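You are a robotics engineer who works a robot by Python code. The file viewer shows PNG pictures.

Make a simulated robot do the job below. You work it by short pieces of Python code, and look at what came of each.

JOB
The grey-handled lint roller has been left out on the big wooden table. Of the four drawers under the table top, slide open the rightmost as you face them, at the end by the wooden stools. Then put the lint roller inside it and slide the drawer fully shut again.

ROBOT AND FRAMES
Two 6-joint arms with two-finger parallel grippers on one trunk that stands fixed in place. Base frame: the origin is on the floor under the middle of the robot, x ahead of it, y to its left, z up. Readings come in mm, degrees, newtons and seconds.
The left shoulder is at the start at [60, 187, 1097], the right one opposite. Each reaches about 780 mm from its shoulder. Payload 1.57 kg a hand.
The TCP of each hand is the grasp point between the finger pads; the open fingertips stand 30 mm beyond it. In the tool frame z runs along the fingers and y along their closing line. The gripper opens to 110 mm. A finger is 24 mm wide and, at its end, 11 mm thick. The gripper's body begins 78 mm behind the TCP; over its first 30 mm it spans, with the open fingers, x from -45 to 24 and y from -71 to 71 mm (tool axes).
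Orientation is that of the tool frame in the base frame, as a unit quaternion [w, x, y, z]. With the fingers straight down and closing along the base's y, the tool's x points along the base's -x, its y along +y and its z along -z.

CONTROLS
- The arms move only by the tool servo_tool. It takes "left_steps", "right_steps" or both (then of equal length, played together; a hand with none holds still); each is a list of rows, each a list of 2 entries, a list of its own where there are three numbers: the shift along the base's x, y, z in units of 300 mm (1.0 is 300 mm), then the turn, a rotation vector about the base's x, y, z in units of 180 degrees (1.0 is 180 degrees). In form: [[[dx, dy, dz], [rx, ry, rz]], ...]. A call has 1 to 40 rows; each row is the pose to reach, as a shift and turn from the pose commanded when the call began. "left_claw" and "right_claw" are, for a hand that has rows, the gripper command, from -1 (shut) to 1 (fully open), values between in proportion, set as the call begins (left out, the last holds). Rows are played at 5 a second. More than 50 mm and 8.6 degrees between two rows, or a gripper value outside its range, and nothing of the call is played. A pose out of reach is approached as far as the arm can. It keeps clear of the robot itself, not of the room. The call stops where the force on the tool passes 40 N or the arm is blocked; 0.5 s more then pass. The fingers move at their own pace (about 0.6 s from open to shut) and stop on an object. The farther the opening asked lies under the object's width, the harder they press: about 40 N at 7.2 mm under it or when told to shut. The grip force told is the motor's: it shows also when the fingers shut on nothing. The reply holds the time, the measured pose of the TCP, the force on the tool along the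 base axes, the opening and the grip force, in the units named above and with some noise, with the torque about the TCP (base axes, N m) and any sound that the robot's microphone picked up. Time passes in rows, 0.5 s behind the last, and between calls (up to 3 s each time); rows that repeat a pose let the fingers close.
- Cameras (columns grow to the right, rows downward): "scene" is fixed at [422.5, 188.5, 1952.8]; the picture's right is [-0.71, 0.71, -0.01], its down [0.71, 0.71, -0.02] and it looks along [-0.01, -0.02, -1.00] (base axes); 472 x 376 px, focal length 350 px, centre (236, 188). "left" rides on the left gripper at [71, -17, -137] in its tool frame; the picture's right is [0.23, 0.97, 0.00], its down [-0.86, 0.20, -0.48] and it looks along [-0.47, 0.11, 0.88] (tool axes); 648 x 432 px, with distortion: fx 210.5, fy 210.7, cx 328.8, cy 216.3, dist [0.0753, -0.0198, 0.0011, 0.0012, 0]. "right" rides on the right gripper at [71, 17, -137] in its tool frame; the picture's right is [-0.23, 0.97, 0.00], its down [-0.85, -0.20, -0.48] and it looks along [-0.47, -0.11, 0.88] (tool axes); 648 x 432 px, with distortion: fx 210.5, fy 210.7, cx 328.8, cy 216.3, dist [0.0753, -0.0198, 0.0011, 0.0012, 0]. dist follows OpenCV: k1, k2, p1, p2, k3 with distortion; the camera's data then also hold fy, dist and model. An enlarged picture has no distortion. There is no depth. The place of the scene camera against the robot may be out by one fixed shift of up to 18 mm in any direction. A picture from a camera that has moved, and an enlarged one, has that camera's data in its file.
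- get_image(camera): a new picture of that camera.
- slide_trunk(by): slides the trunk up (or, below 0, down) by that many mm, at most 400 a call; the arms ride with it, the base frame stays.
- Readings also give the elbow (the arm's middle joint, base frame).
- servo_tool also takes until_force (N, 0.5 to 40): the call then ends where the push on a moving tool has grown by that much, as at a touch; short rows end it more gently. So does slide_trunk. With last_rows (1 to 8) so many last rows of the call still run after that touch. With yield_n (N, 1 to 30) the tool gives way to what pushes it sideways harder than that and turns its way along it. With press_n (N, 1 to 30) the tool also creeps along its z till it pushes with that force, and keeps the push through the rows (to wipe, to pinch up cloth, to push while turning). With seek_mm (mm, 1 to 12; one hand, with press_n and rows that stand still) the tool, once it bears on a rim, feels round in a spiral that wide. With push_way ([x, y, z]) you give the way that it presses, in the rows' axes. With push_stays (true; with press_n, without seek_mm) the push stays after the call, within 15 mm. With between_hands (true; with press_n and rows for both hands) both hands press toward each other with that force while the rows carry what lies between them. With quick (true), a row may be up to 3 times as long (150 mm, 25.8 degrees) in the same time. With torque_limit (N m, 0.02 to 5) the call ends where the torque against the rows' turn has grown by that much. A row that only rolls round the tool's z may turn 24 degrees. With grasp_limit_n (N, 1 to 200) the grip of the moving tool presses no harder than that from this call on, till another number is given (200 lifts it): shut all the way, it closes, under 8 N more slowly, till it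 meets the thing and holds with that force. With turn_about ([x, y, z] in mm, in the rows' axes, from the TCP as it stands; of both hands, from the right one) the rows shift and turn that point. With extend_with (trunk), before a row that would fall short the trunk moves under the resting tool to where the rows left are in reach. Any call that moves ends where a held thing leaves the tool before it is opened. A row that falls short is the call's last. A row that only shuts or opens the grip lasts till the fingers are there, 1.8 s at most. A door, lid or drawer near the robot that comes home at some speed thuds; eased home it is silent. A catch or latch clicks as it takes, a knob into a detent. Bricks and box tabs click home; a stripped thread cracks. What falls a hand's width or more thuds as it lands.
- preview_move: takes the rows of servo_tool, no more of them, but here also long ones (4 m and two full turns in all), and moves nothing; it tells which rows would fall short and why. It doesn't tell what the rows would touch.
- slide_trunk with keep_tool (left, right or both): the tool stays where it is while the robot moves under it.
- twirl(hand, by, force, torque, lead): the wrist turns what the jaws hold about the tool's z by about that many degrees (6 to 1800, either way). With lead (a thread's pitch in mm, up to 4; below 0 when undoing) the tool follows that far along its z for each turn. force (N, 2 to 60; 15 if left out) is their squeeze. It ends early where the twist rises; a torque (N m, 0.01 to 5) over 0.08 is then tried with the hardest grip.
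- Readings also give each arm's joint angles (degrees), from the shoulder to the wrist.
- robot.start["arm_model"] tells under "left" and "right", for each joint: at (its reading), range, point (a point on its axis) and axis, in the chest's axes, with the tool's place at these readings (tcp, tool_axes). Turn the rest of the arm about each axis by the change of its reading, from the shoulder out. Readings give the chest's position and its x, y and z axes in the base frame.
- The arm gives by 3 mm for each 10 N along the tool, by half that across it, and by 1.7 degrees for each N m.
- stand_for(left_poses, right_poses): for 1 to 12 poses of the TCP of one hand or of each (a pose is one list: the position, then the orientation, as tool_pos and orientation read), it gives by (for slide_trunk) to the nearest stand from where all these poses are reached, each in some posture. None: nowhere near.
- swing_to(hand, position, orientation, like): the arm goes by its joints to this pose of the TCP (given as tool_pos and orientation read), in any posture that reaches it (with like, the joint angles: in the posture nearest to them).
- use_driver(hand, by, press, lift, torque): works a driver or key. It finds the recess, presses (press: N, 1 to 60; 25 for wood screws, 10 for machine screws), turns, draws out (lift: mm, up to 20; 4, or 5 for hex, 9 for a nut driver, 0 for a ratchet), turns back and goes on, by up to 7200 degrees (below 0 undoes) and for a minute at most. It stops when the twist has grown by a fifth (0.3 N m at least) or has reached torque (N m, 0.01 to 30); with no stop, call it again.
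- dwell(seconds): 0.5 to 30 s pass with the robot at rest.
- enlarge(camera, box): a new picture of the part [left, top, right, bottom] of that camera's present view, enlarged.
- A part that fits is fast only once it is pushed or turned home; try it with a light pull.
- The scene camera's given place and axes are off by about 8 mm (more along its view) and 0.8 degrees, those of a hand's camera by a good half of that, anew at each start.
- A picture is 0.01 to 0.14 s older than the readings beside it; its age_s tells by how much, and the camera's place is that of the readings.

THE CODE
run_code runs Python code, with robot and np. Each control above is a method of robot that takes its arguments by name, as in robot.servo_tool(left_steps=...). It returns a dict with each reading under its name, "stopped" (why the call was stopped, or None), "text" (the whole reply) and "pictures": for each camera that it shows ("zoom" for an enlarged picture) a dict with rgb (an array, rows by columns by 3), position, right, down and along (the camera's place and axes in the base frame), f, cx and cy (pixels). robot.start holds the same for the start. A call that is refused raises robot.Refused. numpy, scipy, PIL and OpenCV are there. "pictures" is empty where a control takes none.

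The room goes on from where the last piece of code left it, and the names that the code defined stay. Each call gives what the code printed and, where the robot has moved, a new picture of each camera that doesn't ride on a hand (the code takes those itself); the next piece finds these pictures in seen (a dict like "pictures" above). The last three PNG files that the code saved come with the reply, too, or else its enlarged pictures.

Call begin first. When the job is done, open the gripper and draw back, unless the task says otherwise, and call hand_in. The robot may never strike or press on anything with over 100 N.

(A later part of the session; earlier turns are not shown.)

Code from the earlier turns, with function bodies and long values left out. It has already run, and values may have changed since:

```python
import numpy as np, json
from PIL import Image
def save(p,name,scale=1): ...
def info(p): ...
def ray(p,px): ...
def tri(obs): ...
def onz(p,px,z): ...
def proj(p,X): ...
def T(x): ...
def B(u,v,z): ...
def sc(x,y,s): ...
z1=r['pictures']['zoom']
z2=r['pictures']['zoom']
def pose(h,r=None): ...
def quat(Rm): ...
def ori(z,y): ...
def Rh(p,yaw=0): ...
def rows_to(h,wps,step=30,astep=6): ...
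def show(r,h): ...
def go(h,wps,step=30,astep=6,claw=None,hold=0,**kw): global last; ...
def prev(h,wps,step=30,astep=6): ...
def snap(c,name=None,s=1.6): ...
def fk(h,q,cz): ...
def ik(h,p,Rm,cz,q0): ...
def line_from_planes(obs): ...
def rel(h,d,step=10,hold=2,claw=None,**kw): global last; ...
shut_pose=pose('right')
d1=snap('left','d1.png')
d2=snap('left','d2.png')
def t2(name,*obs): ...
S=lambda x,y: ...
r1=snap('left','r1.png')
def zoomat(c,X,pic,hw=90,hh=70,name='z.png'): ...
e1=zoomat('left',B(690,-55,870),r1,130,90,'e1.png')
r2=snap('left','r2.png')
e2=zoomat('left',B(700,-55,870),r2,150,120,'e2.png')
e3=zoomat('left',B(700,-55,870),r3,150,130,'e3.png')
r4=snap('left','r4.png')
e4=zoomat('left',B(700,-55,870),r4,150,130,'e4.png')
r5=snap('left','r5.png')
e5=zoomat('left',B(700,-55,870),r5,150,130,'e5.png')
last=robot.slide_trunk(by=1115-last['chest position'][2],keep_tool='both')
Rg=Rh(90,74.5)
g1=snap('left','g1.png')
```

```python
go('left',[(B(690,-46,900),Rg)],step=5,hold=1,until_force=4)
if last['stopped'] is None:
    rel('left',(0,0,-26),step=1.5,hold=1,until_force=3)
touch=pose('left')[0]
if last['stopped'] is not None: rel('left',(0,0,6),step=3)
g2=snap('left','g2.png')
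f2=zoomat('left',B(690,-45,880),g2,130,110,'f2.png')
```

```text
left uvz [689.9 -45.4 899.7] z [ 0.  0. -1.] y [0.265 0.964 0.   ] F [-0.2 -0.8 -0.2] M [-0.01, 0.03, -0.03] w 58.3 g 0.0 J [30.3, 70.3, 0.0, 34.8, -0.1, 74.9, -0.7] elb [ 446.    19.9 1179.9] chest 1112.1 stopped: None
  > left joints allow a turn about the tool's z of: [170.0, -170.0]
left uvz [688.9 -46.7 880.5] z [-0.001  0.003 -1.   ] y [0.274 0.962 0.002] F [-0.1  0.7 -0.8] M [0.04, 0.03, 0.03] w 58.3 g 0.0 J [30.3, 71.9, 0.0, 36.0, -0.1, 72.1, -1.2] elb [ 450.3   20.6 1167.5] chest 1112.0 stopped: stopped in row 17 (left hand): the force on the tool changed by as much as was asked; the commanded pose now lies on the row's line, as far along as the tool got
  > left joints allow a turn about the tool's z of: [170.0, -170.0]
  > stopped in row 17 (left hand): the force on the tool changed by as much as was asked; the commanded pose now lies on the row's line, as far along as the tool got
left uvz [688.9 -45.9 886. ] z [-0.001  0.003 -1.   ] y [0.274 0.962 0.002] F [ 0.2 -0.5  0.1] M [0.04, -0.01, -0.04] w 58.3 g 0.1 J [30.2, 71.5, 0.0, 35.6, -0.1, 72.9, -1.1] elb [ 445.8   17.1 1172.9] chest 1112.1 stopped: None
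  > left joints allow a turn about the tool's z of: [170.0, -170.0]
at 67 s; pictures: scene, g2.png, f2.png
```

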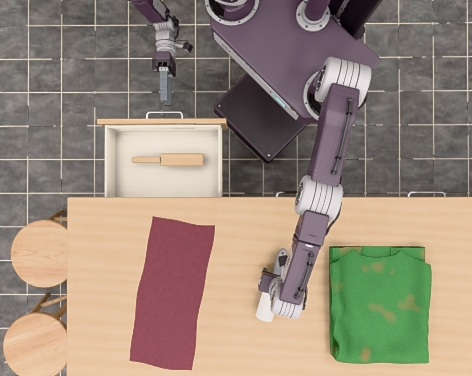

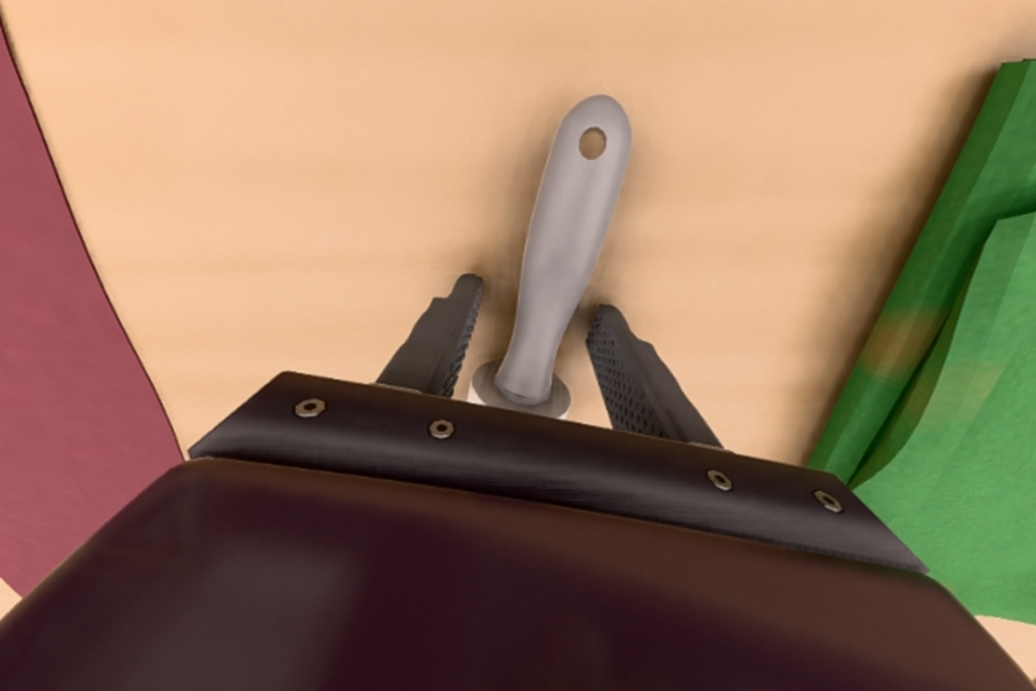

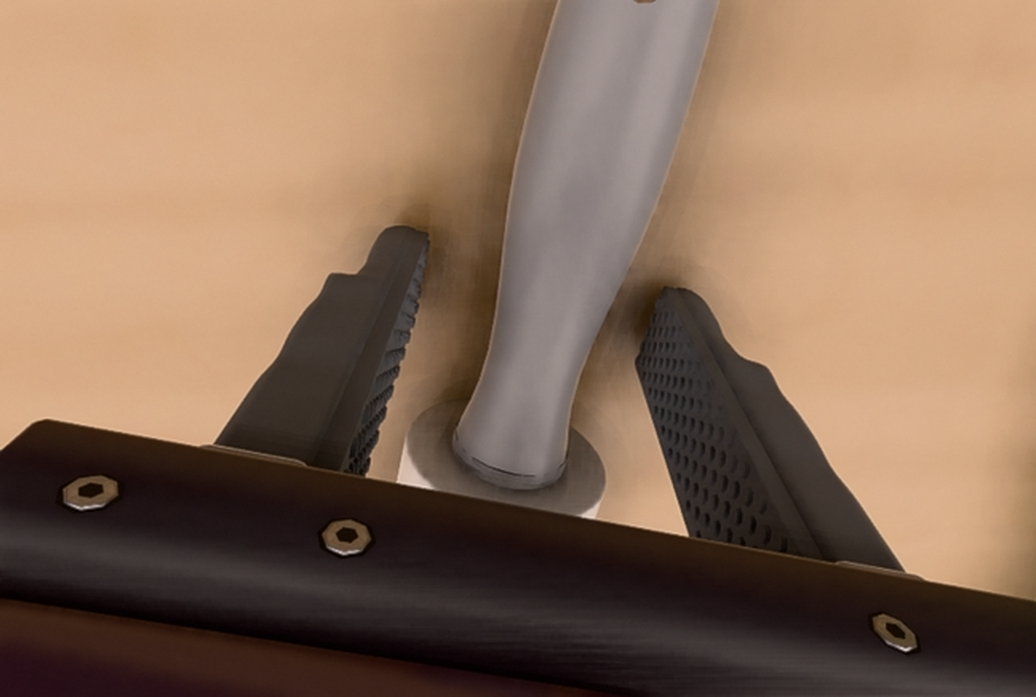

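```python
rel('left',(4,-1,1),step=3,hold=1)
rel('left',(0,0,0),claw=-1,hold=6,grasp_limit_n=30)
grasp_pose=pose('left')
g3=snap('left','g3.png')
rel('left',(0,0,50),step=6,hold=4)
g4=snap('left','g4.png')
```

```text
left uvz [694.7 -46.2 885. ] z [-0.001  0.003 -1.   ] y [0.274 0.962 0.002] F [ 0.6 -0.1  0. ] M [-0.01, -0.03, 0.02] w 58.3 g 0.1 J [30.3, 74.3, 0.0, 29.5, -0.1, 76.2, -1.2] elb [ 451.4   19.4 1158.6] chest 1112.1 stopped: None
  > left joints allow a turn about the tool's z of: [170.0, -170.0]
left uvz [694.6 -46.5 886.8] z [-0.007 -0.    -1.   ] y [ 0.274  0.962 -0.002] F [-0.2  0.6 -0.1] M [0.0, -0.03, 0.01] w 24.1 g 27.5 J [30.4, 74.9, 0.0, 28.1, 0.1, 77.2, -1.4] elb [ 447.7   18.7 1155.2] chest 1112.1 stopped: None
  > left joints allow a turn about the tool's z of: [170.0, -170.0]
left uvz [692.5 -46.2 937.8] z [-0.001  0.003 -1.   ] y [0.273 0.962 0.002] F [-0.7 -0.3 -1. ] M [-0.01, 0.09, 0.0] w 24.1 g 27.7 J [30.3, 71.4, 0.0, 24.1, 0.0, 84.5, -1.2] elb [ 448.5   19.4 1172.1] chest 1112.1 stopped: None
  > left joints allow a turn about the tool's z of: [170.0, -170.0]
at 73 s; pictures: scene, g3.png, g4.png
```

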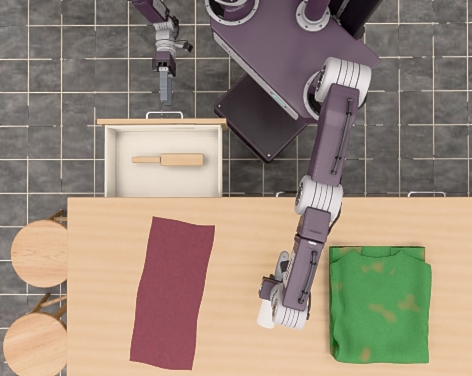

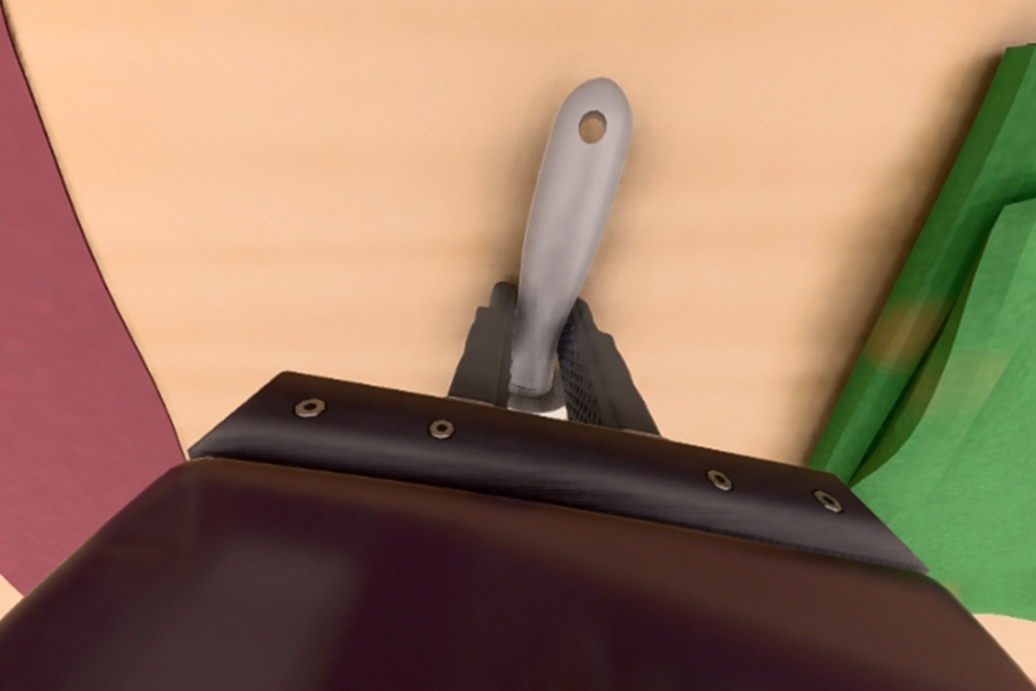

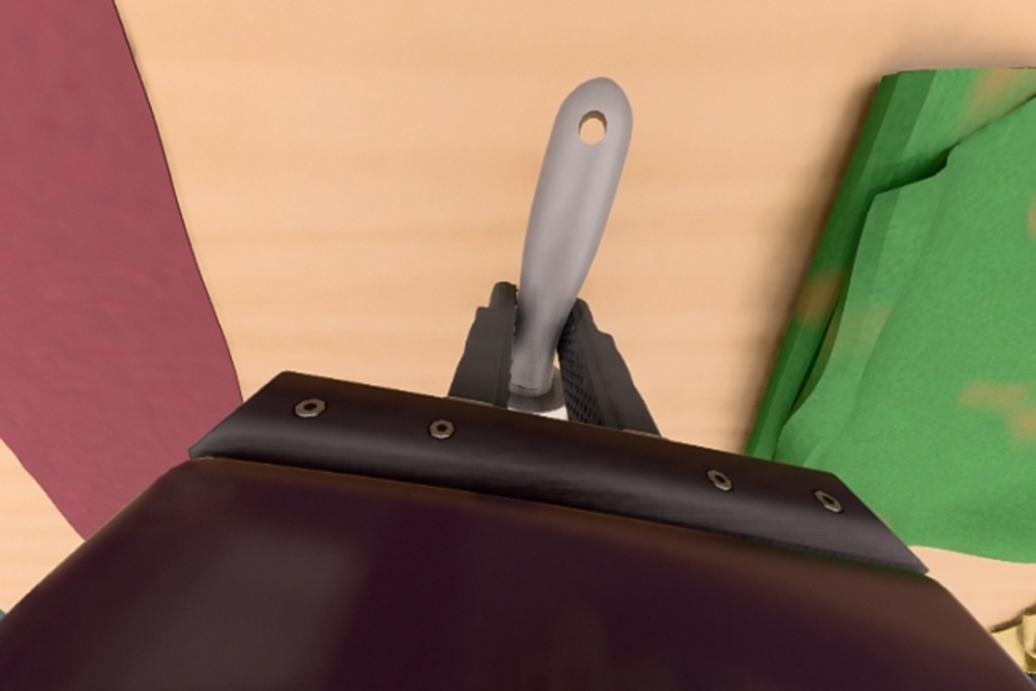

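```python
Rp=Rh(78)
path=[(B(560,-130,945),Rh(90,50)),(B(372,-375,915),Rh(82))]
r=prev('left',path+[(B(368,-380,870),Rp),(B(376,-380,735),Rp)],step=25,astep=6)
if 'every row is in reach' in r['text']:
    go('left',path,step=15,astep=3,hold=2)
    h1=snap('left','h1.png')
    hr=snap('right','hr.png')
    r=robot.enlarge(camera='scene',box=[70,80,250,230]);z5=r['pictures']['zoom'];save(z5,'z5.png',1.6)
```

```text
every row is in reach
left uvz [ 372.7 -376.   913.5] z [ 0.132 -0.001 -0.991] y [0.991 0.004 0.132] F [-0.4  0.1 -1.1] M [0.05, 0.02, -0.03] w 24.1 g 27.8 J [-25.2, 55.7, 0.0, 62.8, -8.3, 59.0, -15.5] elb [ 262.3 -148.6 1248.9] chest 1111.9 stopped: None
  > left joints allow a turn about the tool's z of: [150.0, -180.0]
at 81 s; pictures: scene, h1.png, hr.png, z5.png
```

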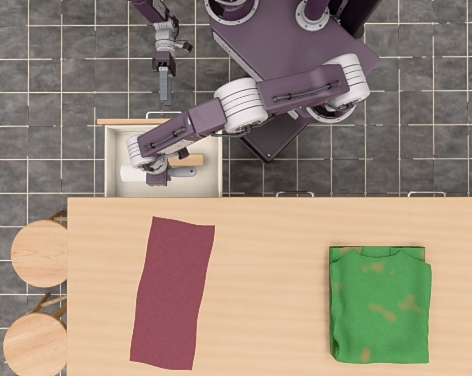

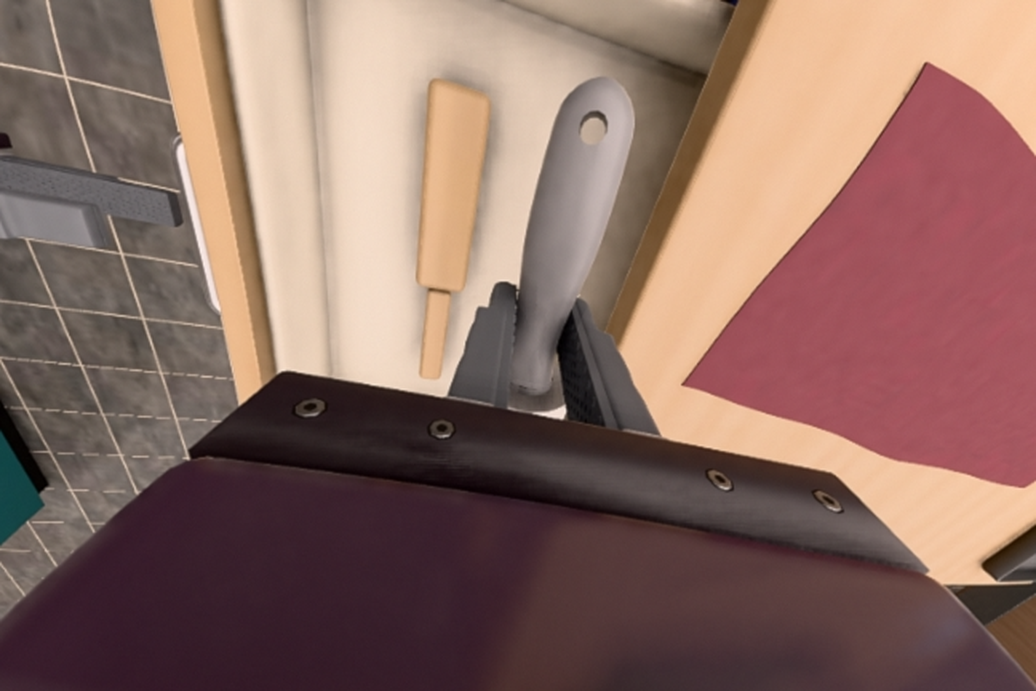

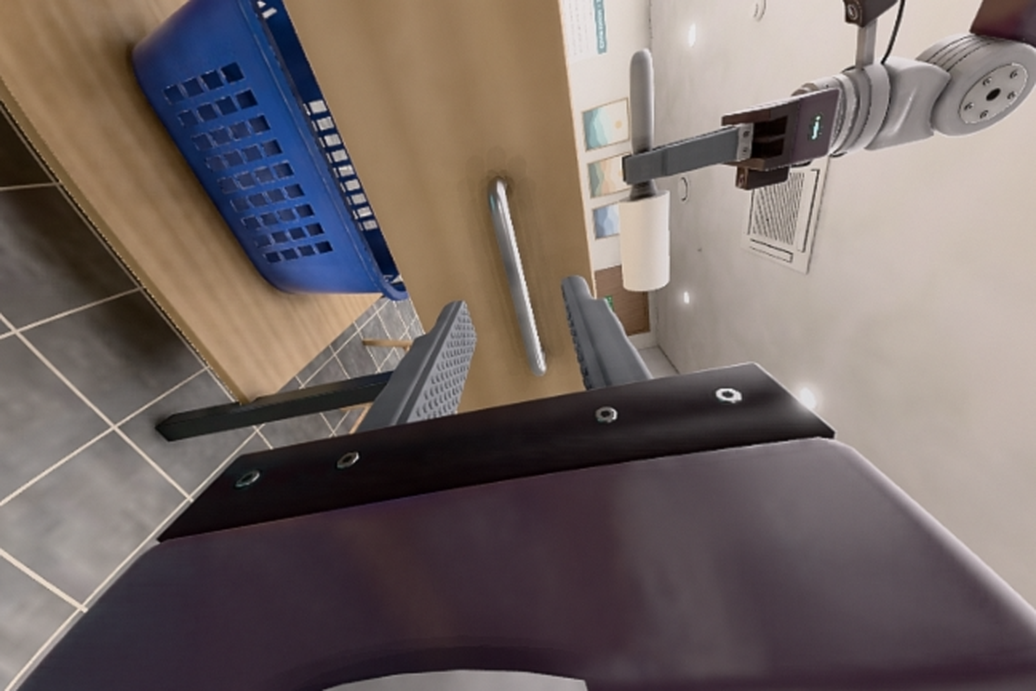

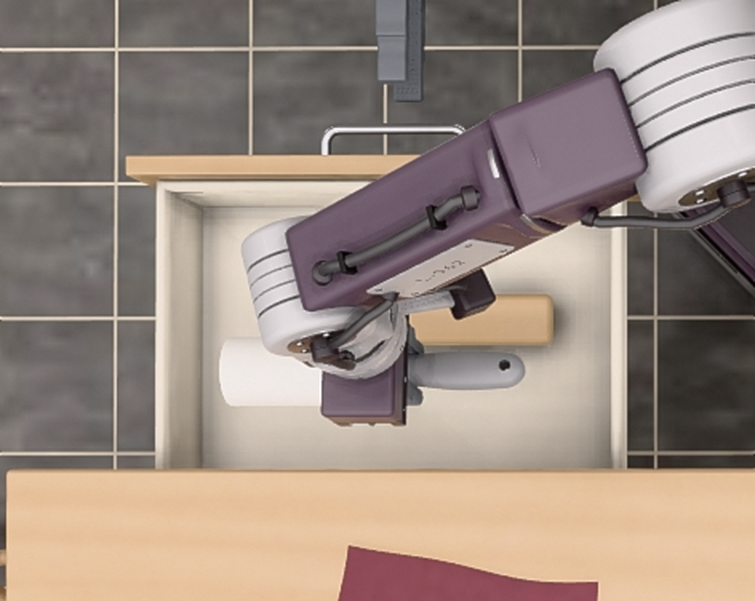

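```python
go('left',[(B(372,-380,870),Rp),(B(379,-380,785),Rp)],step=6,astep=2,hold=2,until_force=5)
h2=snap('left','h2.png')
r=robot.enlarge(camera='scene',box=[70,80,250,230]);z5=r['pictures']['zoom'];save(z5,'z5.png',1.6)
```

```text
left uvz [ 379.5 -379.4  785.8] z [ 0.205 -0.001 -0.979] y [ 0.979 -0.     0.205] F [ 0.2  0.2 -1.8] M [0.0, 0.02, -0.04] w 24.1 g 27.1 J [-26.7, 72.3, 0.0, 59.7, -16.0, 45.1, -7.4] elb [ 263.  -177.4 1169.4] chest 1112.0 stopped: None
  > left joints allow a turn about the tool's z of: [160.0, -180.0]
at 86 s; pictures: scene, h2.png, z5.png
```

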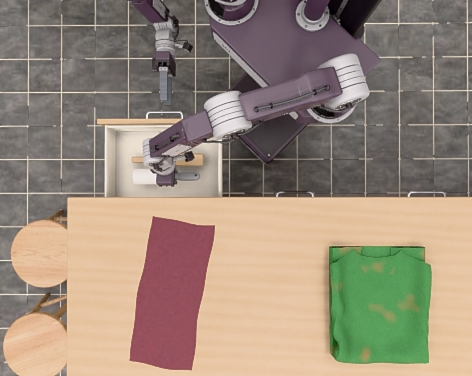

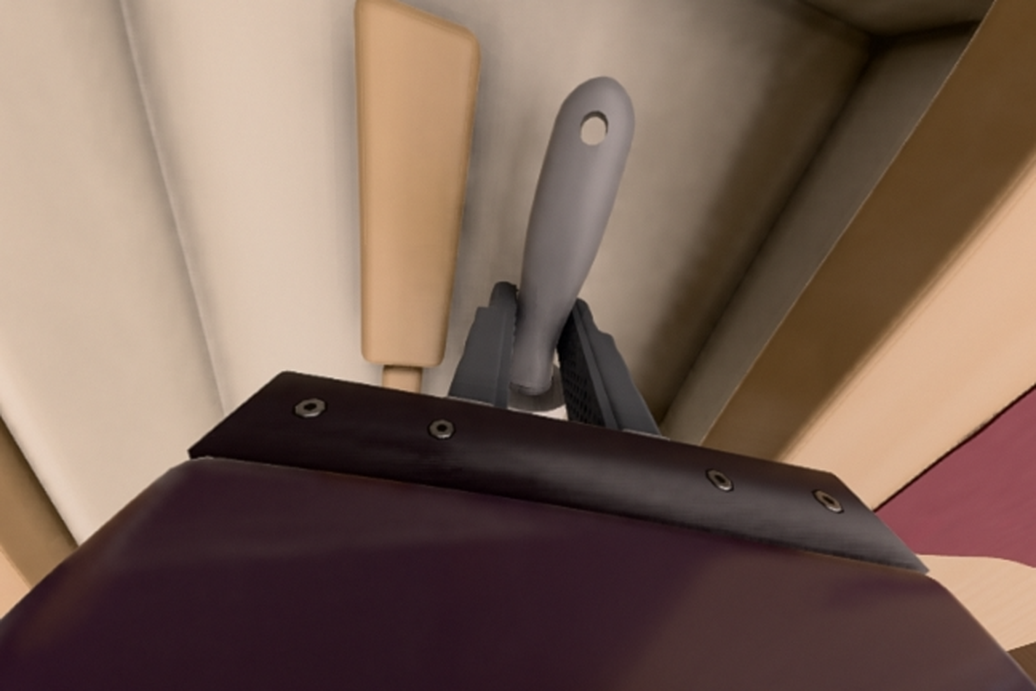

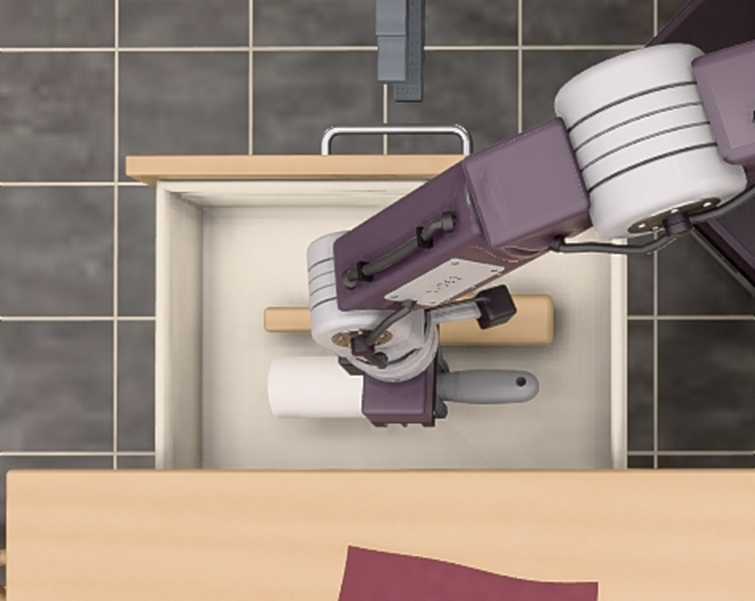

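```python
rel('left',(4,0,-20),step=4,hold=2,until_force=3)
if last['stopped'] is None:
    rel('left',(0,0,-48),step=1.5,hold=1,until_force=2.5)
h3=snap('left','h3.png')
r=robot.enlarge(camera='scene',box=[70,80,250,230]);z5=r['pictures']['zoom'];save(z5,'z5.png',1.6)
```

```text
left uvz [ 383.2 -379.1  765.8] z [ 0.205 -0.001 -0.979] y [ 0.979 -0.     0.205] F [-0.4 -1.3 -0.9] M [0.07, 0.03, 0.01] w 24.1 g 27.7 J [-26.2, 75.9, 0.0, 56.7, -16.1, 44.5, -7.6] elb [ 265.8 -180.8 1151.2] chest 1112.0 stopped: None
  > left joints allow a turn about the tool's z of: [160.0, -180.0]
left uvz [ 384.5 -379.6  747.6] z [ 0.207 -0.005 -0.978] y [ 0.978 -0.003  0.207] F [ 0.1 -0.8  0.8] M [0.04, 0.04, 0.05] w 24.1 g 27.5 J [-26.2, 78.8, 0.0, 54.7, -16.4, 43.3, -7.2] elb [ 264.5 -181.9 1137.1] chest 1111.9 stopped: stopped in row 14 (left hand): the force on the tool changed by as much as was asked; the commanded pose now lies on the row's line, as far along as the tool got
  > left joints allow a turn about the tool's z of: [160.0, -180.0]
  > stopped in row 14 (left hand): the force on the tool changed by as much as was asked; the commanded pose now lies on the row's line, as far along as the tool got
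at 92 s; pictures: scene, h3.png, z5.png
```

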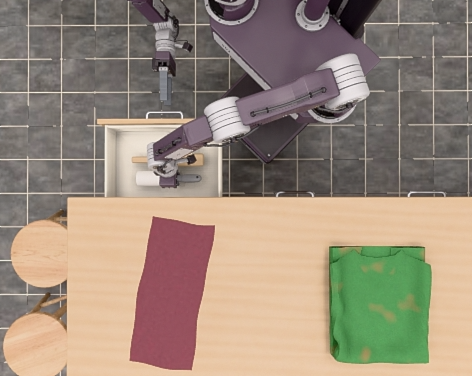

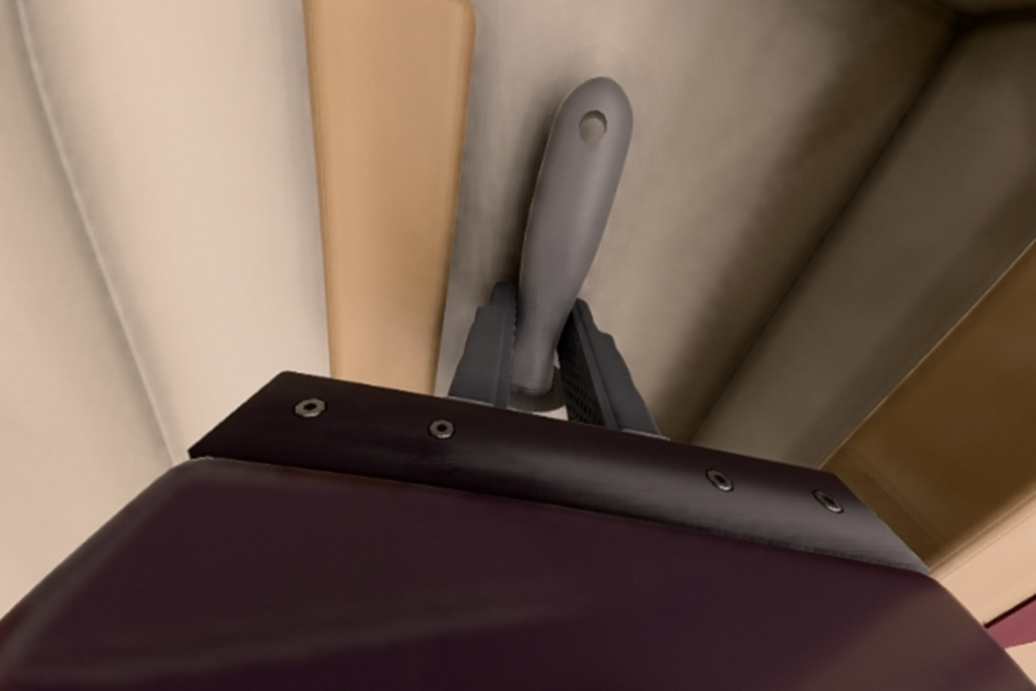

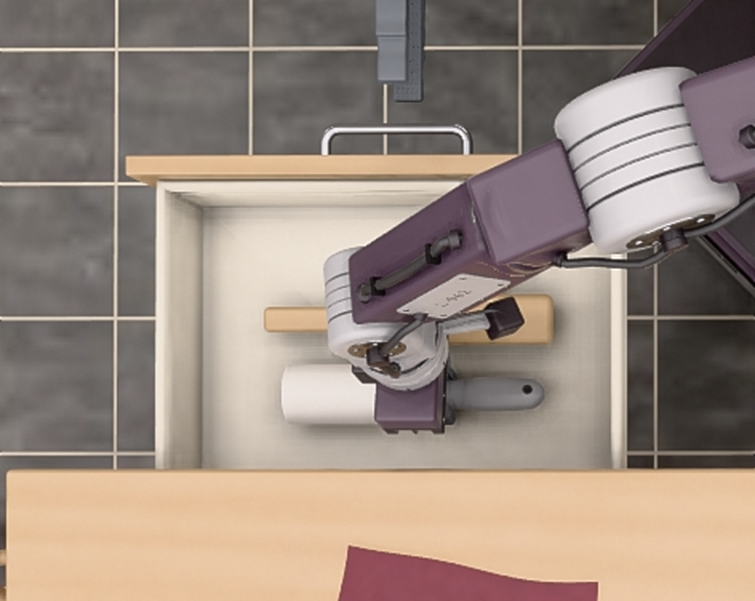

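```python
rel('left',(0,0,1),claw=-0.32,hold=5)
h4=snap('left','h4.png')
rel('left',(-11,0,55),step=4,hold=1,until_force=5)
rel('left',(-20,0,130),step=15,hold=1)
h5=snap('left','h5.png')
```

```text
left uvz [ 382.8 -379.2  748.7] z [ 0.207 -0.    -0.978] y [ 0.978 -0.001  0.207] F [-0.6  0.6 -0.5] M [-0.03, 0.0, 0.0] w 38.0 g 0.0 J [-26.2, 78.9, 0.0, 54.1, -16.3, 44.1, -7.4] elb [ 265.9 -181.7 1134.4] chest 1112.0 stopped: None
  > left joints allow a turn about the tool's z of: [160.0, -180.0]
left uvz [ 373.3 -378.9  804.3] z [ 0.208 -0.002 -0.978] y [ 0.978 -0.     0.208] F [-0.5  0.5 -0.3] M [0.02, -0.03, -0.01] w 38.0 g 0.1 J [-27.4, 69.1, 0.0, 62.3, -15.8, 46.0, -6.9] elb [ 258.8 -174.1 1182.7] chest 1112.0 stopped: None
  > left joints allow a turn about the tool's z of: [160.0, -180.0]
left uvz [ 353.1 -379.2  933.8] z [ 0.206 -0.003 -0.979] y [ 0.979 -0.     0.206] F [ 1.4  0.3 -0.5] M [0.0, 0.03, 0.0] w 38.0 g 0.0 J [-29.7, 52.4, 0.0, 65.6, -13.3, 59.3, -8.8] elb [ 239.4 -148.8 1262.4] chest 1111.9 stopped: None
  > left joints allow a turn about the tool's z of: [160.0, -180.0]
at 99 s; pictures: scene, h4.png, h5.png
```

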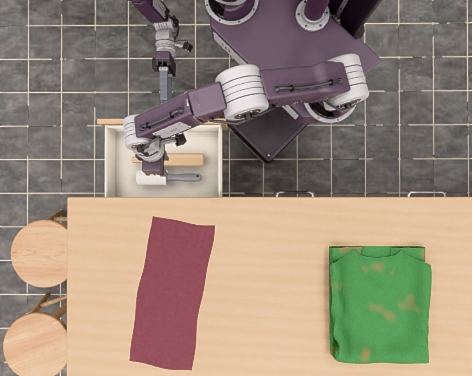

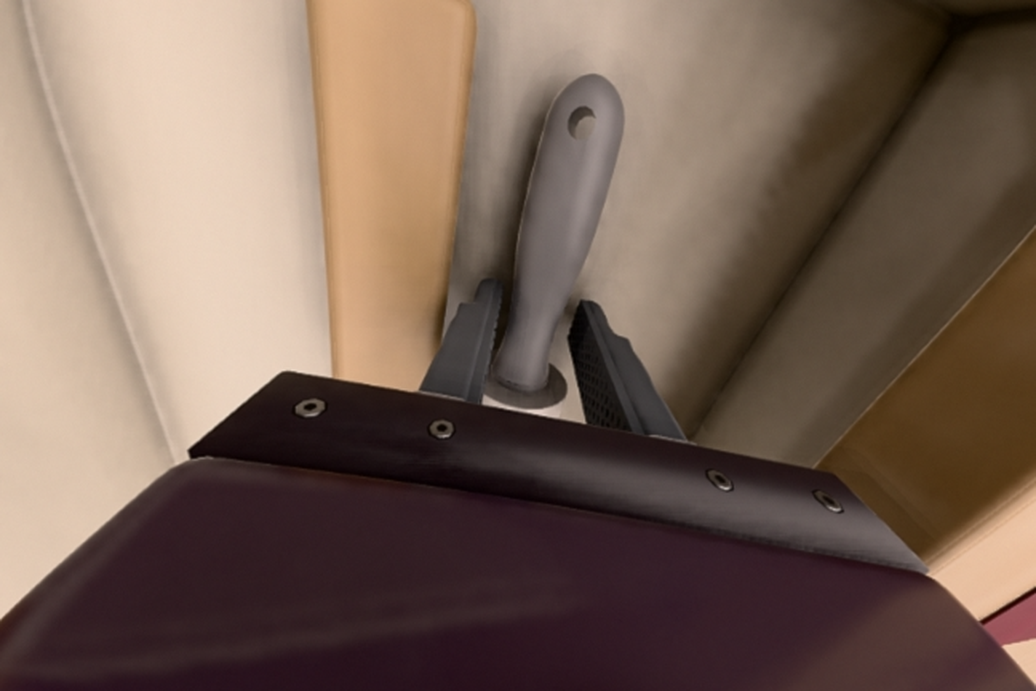

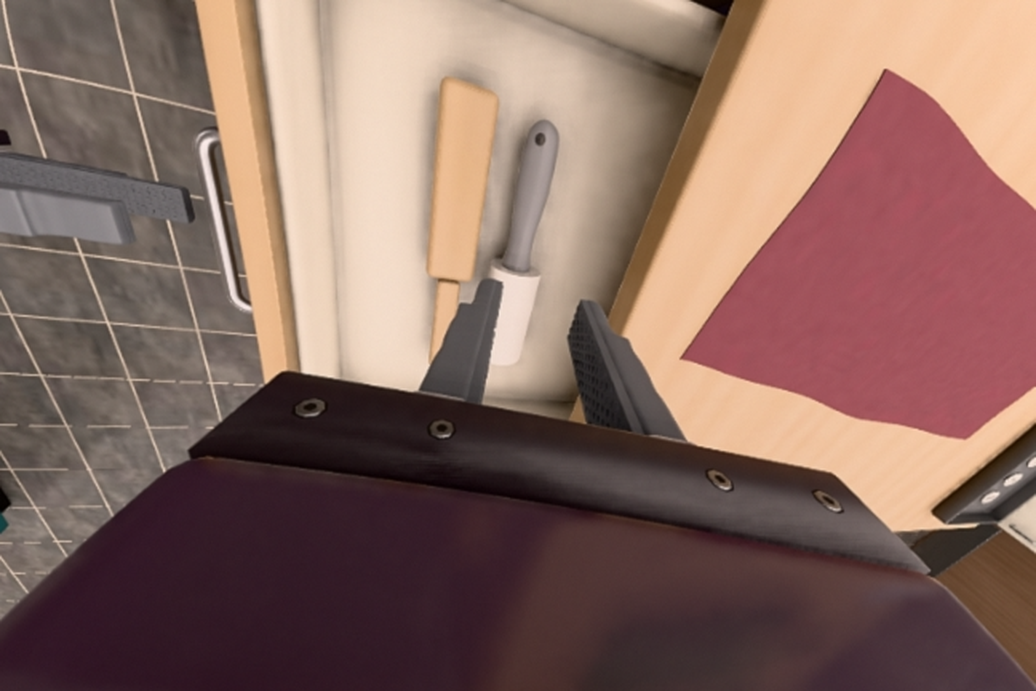

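```python
go('left',[(B(400,-150,1060),Rh(90,10))],step=20,astep=4,claw=1)
r=robot.enlarge(camera='scene',box=[70,80,250,230]);z6=r['pictures']['zoom'];save(z6,'z6.png',1.6)
go('right',[(B(153.5,-405.3,765.3),Rh(0))],step=6,hold=1,until_force=6)
k1=snap('right','k1.png')
if last['stopped'] is None:
    rel('right',(0,0,0),claw=-1,hold=5,grasp_limit_n=40)
    k2=snap('right','k2.png')
```

```text
left uvz [ 400.6 -150.1 1060.7] z [ 0.002  0.005 -1.   ] y [0.986 0.167 0.003] F [-0.9  0.2  0.4] M [-0.01, 0.0, -0.02] w 110.1 g 0.1 J [-2.1, 11.3, 0.0, 105.4, -0.4, 63.3, -33.2] elb [ 235.    25.3 1387.1] chest 1111.7 stopped: None
  > left joints allow a turn about the tool's z of: [140.0, -200.0]
right uvz [ 153.7 -406.7  764.2] z [ 1.    -0.003  0.003] y [-0.003  0.     1.   ] F [-0.1 -0.4  0.1] M [0.02, 0.01, 0.02] w 49.4 g 0.1 J [44.7, 103.2, 0.0, 93.6, 90.4, 90.2, -106.9] elb [ -90.8 -442.8 1015.1] chest 1111.7 stopped: None
  > right joints allow a turn about the tool's z of: [280.0, -60.0]
right uvz [ 154.2 -406.8  766.4] z [ 1.    -0.003  0.006] y [-0.006  0.002  1.   ] F [ 0.4 -0.6  6.1] M [0.02, -0.02, -0.02] w 9.3 g 39.9 J [44.8, 103.2, 0.0, 93.6, 90.3, 90.4, -106.9] elb [ -90.8 -442.8 1015.1] chest 1111.7 stopped: None
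  > right joints allow a turn about the tool's z of: [280.0, -60.0]
at 106 s; pictures: scene, z6.png, k1.png, k2.png
```

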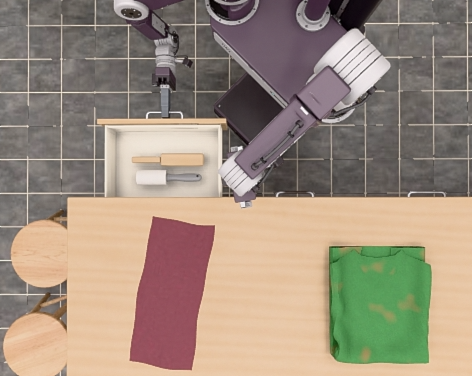

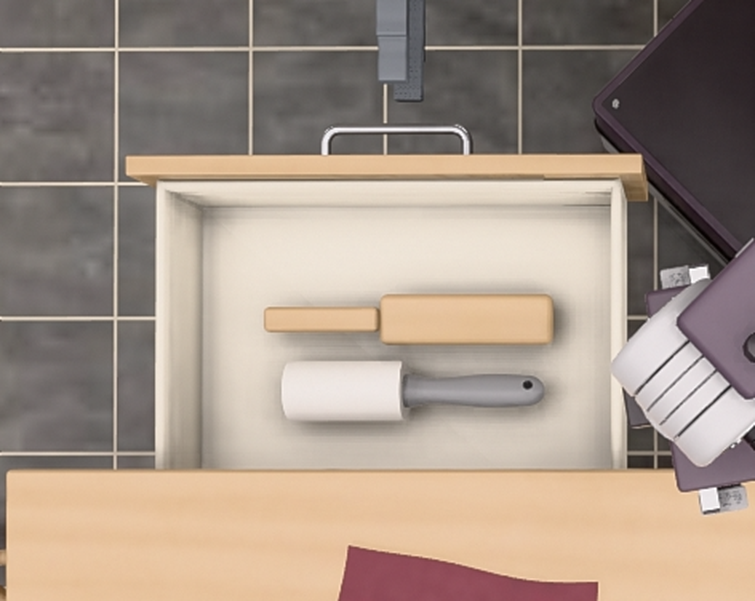

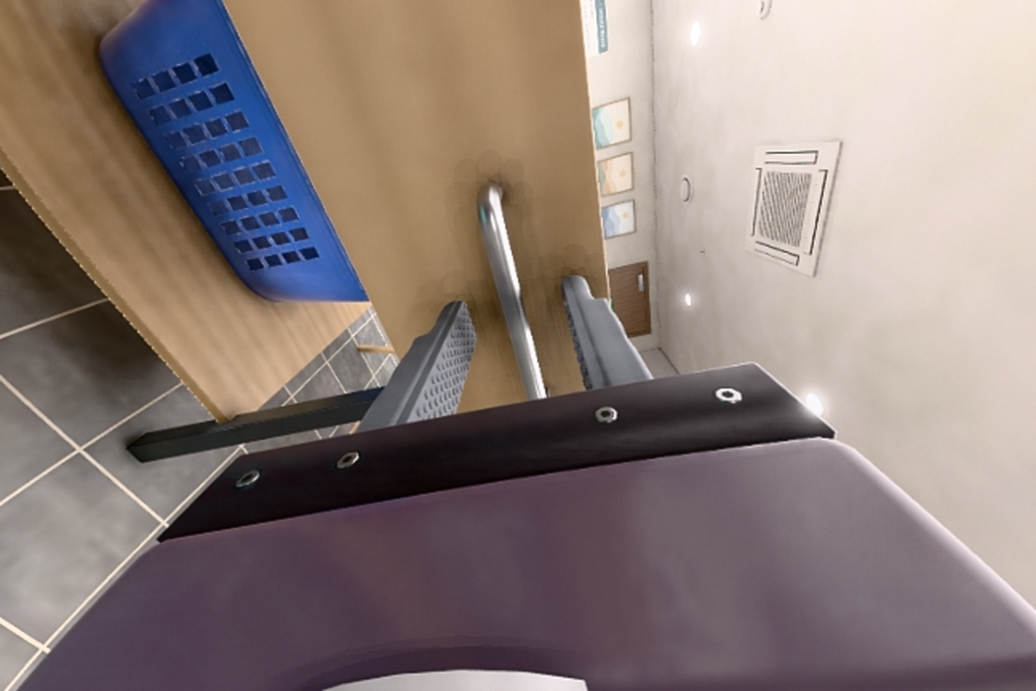

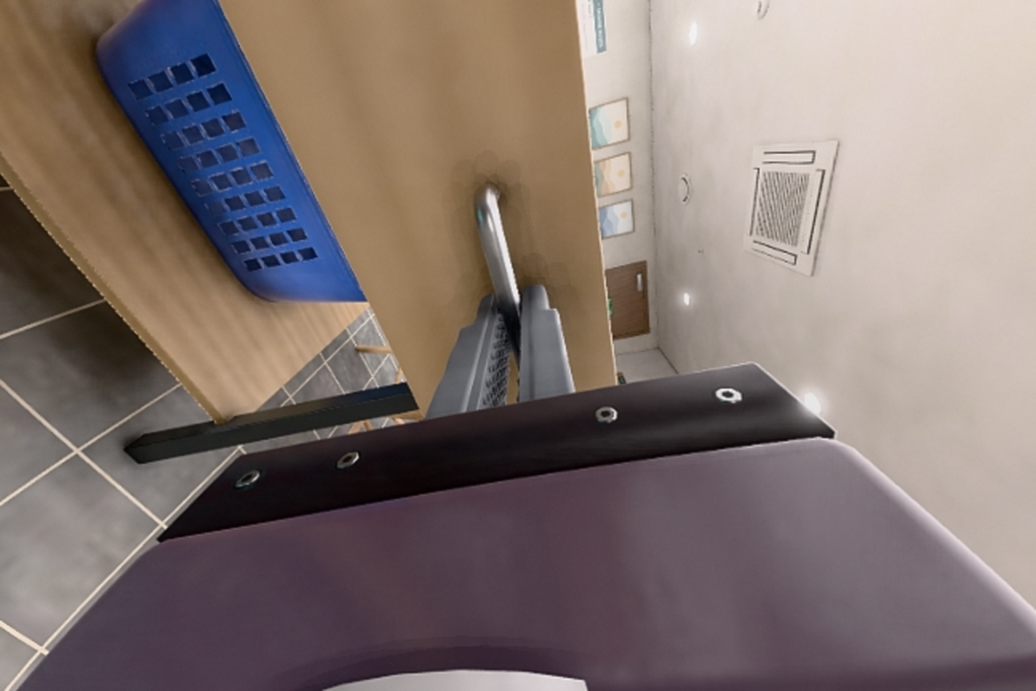

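```python
rel('right',(0,0,1.5),hold=1)
prev('right',[(B(435,-406.5,766),None)],step=15)
rel('right',(110,0,0),step=4,until_force=14)
r=robot.enlarge(camera='scene',box=[70,80,250,230]);z7=r['pictures']['zoom'];save(z7,'z7.png',1.6)
if last['stopped'] is None:
    rel('right',(143,0,0),step=4,until_force=14)
k3=snap('right','k3.png')
```

```text
right uvz [ 154.2 -406.8  766.4] z [ 1.    -0.003  0.006] y [-0.006  0.002  1.   ] F [-0.9  3.2 -1.1] M [0.02, -0.11, -0.04] w 9.3 g 39.8 J [44.8, 103.1, 0.0, 93.7, 90.3, 90.4, -106.9] elb [ -90.8 -442.8 1015.1] chest 1111.5 stopped: None
  > right joints allow a turn about the tool's z of: [280.0, -60.0]
every row is in reach
right uvz [ 260.7 -406.8  766.3] z [ 1.    -0.006  0.001] y [-0.001 -0.002  1.   ] F [-5.8 -0.7  0.9] M [-0.06, -0.06, -0.02] w 9.3 g 39.6 J [19.5, 102.4, 0.0, 89.3, 115.4, 95.2, -100.6] elb [  25.7 -419.  1018.2] chest 1111.7 stopped: None
  > right joints allow a turn about the tool's z of: [270.0, -70.0]
right uvz [ 404.6 -405.9  764.8] z [ 1.    -0.003  0.002] y [-0.002 -0.002  1.   ] F [-5.5 -0.1 -0.4] M [-0.02, -0.06, -0.06] w 9.3 g 40.0 J [-2.7, 104.5, 0.0, 66.4, 137.6, 83.4, -83.9] elb [ 108.2 -356.2 1012. ] chest 1112.5 stopped: None
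  > right joints allow a turn about the tool's z of: [250.0, -80.0]
at 121 s; pictures: scene, z7.png, k3.png
```

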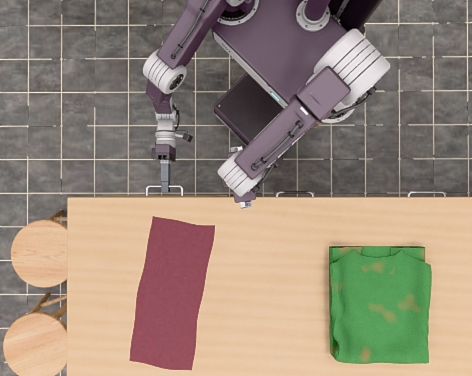

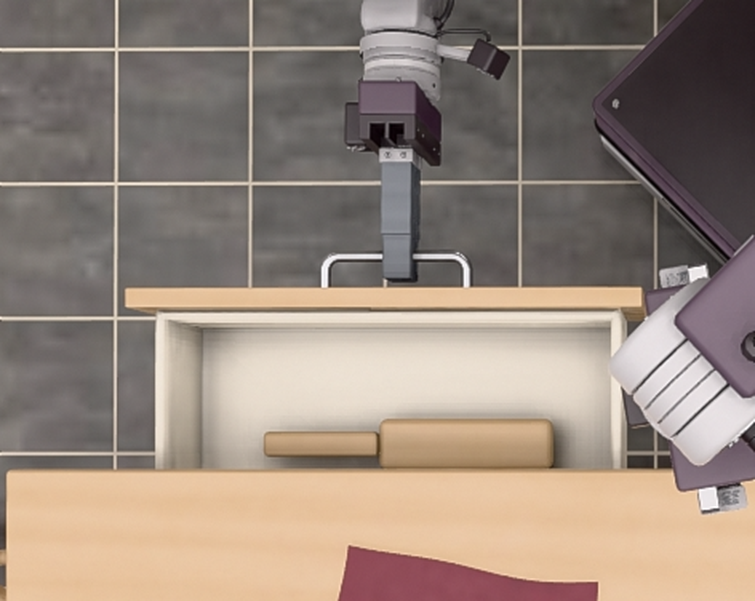

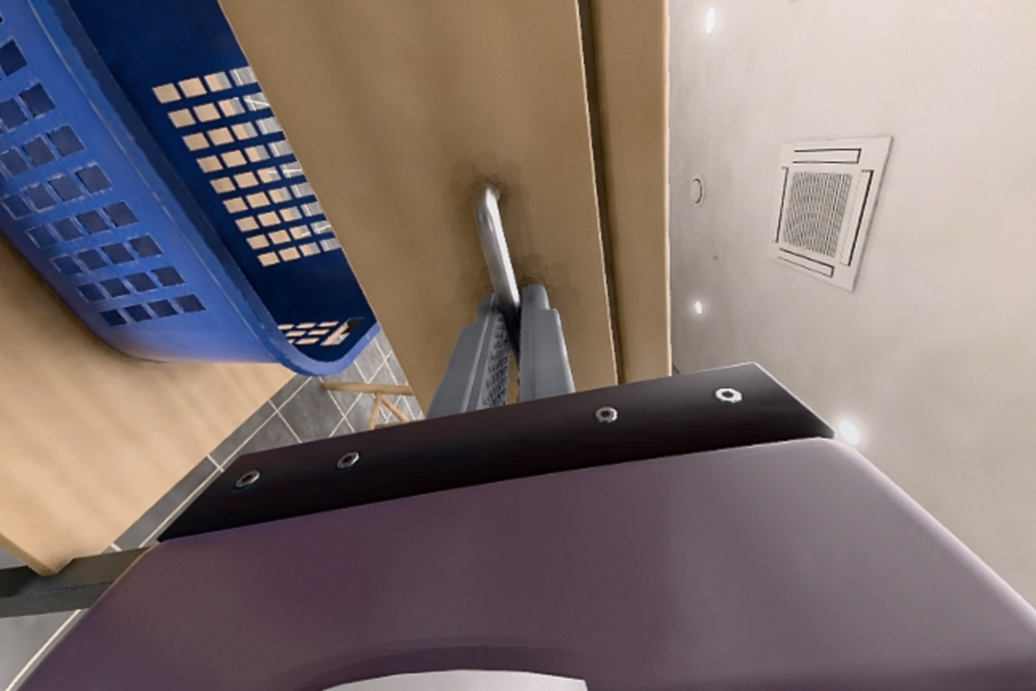

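```python
rel('right',(32,0,0),step=1.5,until_force=8)
print('shut at first', T(shut_pose[0]))
k4=snap('right','k4.png')
```

```text
right uvz [ 426.1 -406.2  766.4] z [ 1.    -0.006  0.002] y [-0.002  0.001  1.   ] F [-3.5  0.9  2.5] M [0.02, -0.05, 0.08] w 9.3 g 40.6 J [-4.9, 106.0, 0.0, 60.4, 139.4, 79.8, -81.2] elb [ 111.2 -347.2 1003.8] chest 1112.5 stopped: stopped in row 19 (right hand): the force on the tool changed by as much as was asked; the commanded pose now lies on the row's line, as far along as the tool got
  > right joints allow a turn about the tool's z of: [250.0, -90.0]
  > heard: click
  > stopped in row 19 (right hand): the force on the tool changed by as much as was asked; the commanded pose now lies on the row's line, as far along as the tool got
shut at first [ 427.  -405.5  765.5]
at 125 s; pictures: scene, k4.png
```

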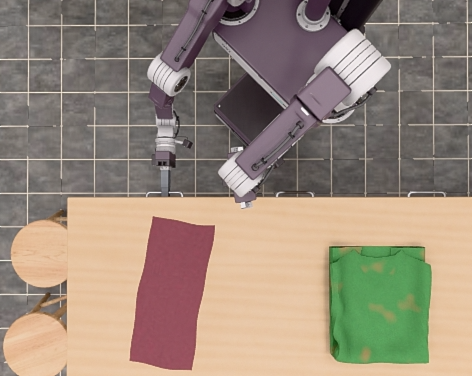

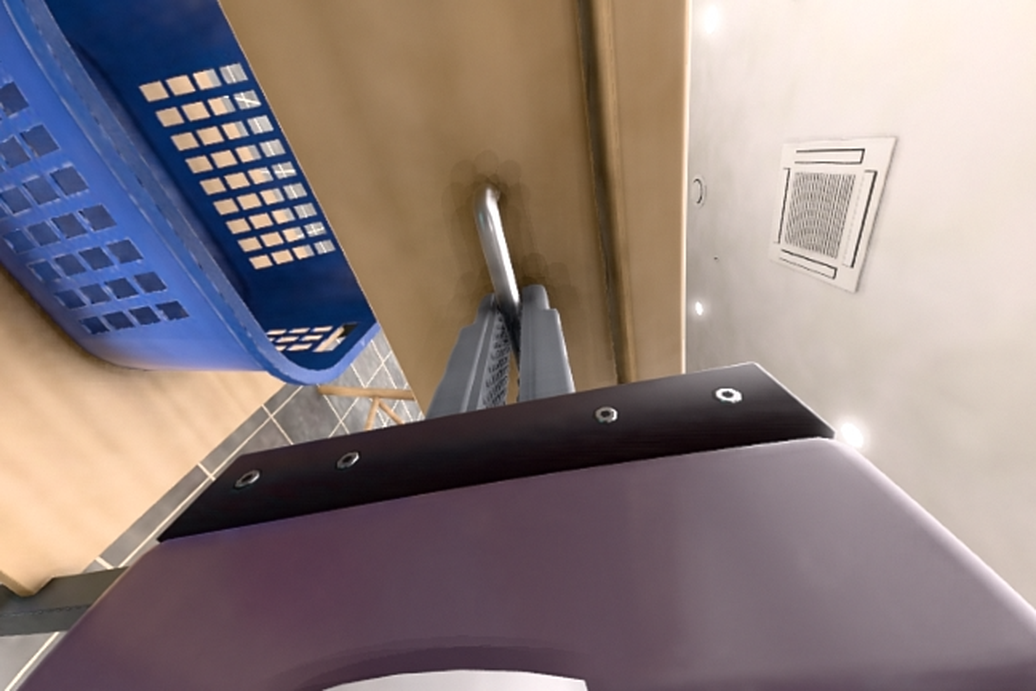

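```python
rel('right',(0,0,0),claw=-0.1,hold=4)
rel('right',(-120,0,0),step=8,hold=1)
go('right',[(B(250,-410,930),Rh(45))],step=15,astep=4,claw=1,hold=2)
last=robot.dwell(seconds=2)
z8=robot.enlarge(camera='scene',box=[50,160,210,280])['pictures']['zoom']
Image.fromarray(np.hstack([z1['rgb'],z8['rgb']]).astype(np.uint8)).save('cmp.png')
for z in (z1,z8):
    g=np.asarray(z['rgb']).astype(float).mean(2)[96:126,300:375].mean(1);print(np.round(g).astype(int))
k5=snap('right','k5.png')
s9=snap('scene','s9.png',2)
```

```text
right uvz [ 426.5 -406.9  765.6] z [ 1.    -0.004  0.003] y [-0.003 -0.001  1.   ] F [-0.5  0.1 -0.4] M [-0.01, -0.02, 0.0] w 49.9 g 0.0 J [-4.9, 105.9, 0.0, 60.6, 139.3, 79.8, -81.2] elb [ 112.3 -343.7 1000.2] chest 1112.5 stopped: None
  > right joints allow a turn about the tool's z of: [250.0, -90.0]
right uvz [ 307.  -405.7  766.2] z [ 1.    -0.006  0.002] y [-0.002 -0.002  1.   ] F [-0.5  0.1 -0.8] M [-0.02, 0.01, 0.03] w 49.9 g 0.0 J [11.2, 102.2, 0.0, 84.5, 123.9, 93.9, -95.6] elb [  59.9 -401.3 1020.6] chest 1112.5 stopped: None
  > right joints allow a turn about the tool's z of: [260.0, -70.0]
right uvz [ 250.7 -410.5  929.8] z [ 0.702  0.008 -0.712] y [0.712 0.002 0.702] F [0.4 0.4 1.3] M [0.0, 0.02, 0.03] w 110.0 g 0.1 J [9.3, 33.2, 0.0, 129.5, 107.1, 36.8, -66.0] elb [  15.8 -324.3 1334.5] chest 1112.5 stopped: None
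  > right joints allow a turn about the tool's z of: [240.0, -100.0]
[ 95  94  93  93  94  94  93  88  95 165 214 195 170  66  55  95  92  90
  90  89  88  88  85  82 111 148 179 184 195 196]
[ 96  95  94  94  94  94  92  88  97 175 226 207 171  62  46  97  93  91
  90  89  89  88  86  83 115 151 180 186 195 196]
at 135 s; pictures: scene, cmp.png, k5.png, s9.png
```

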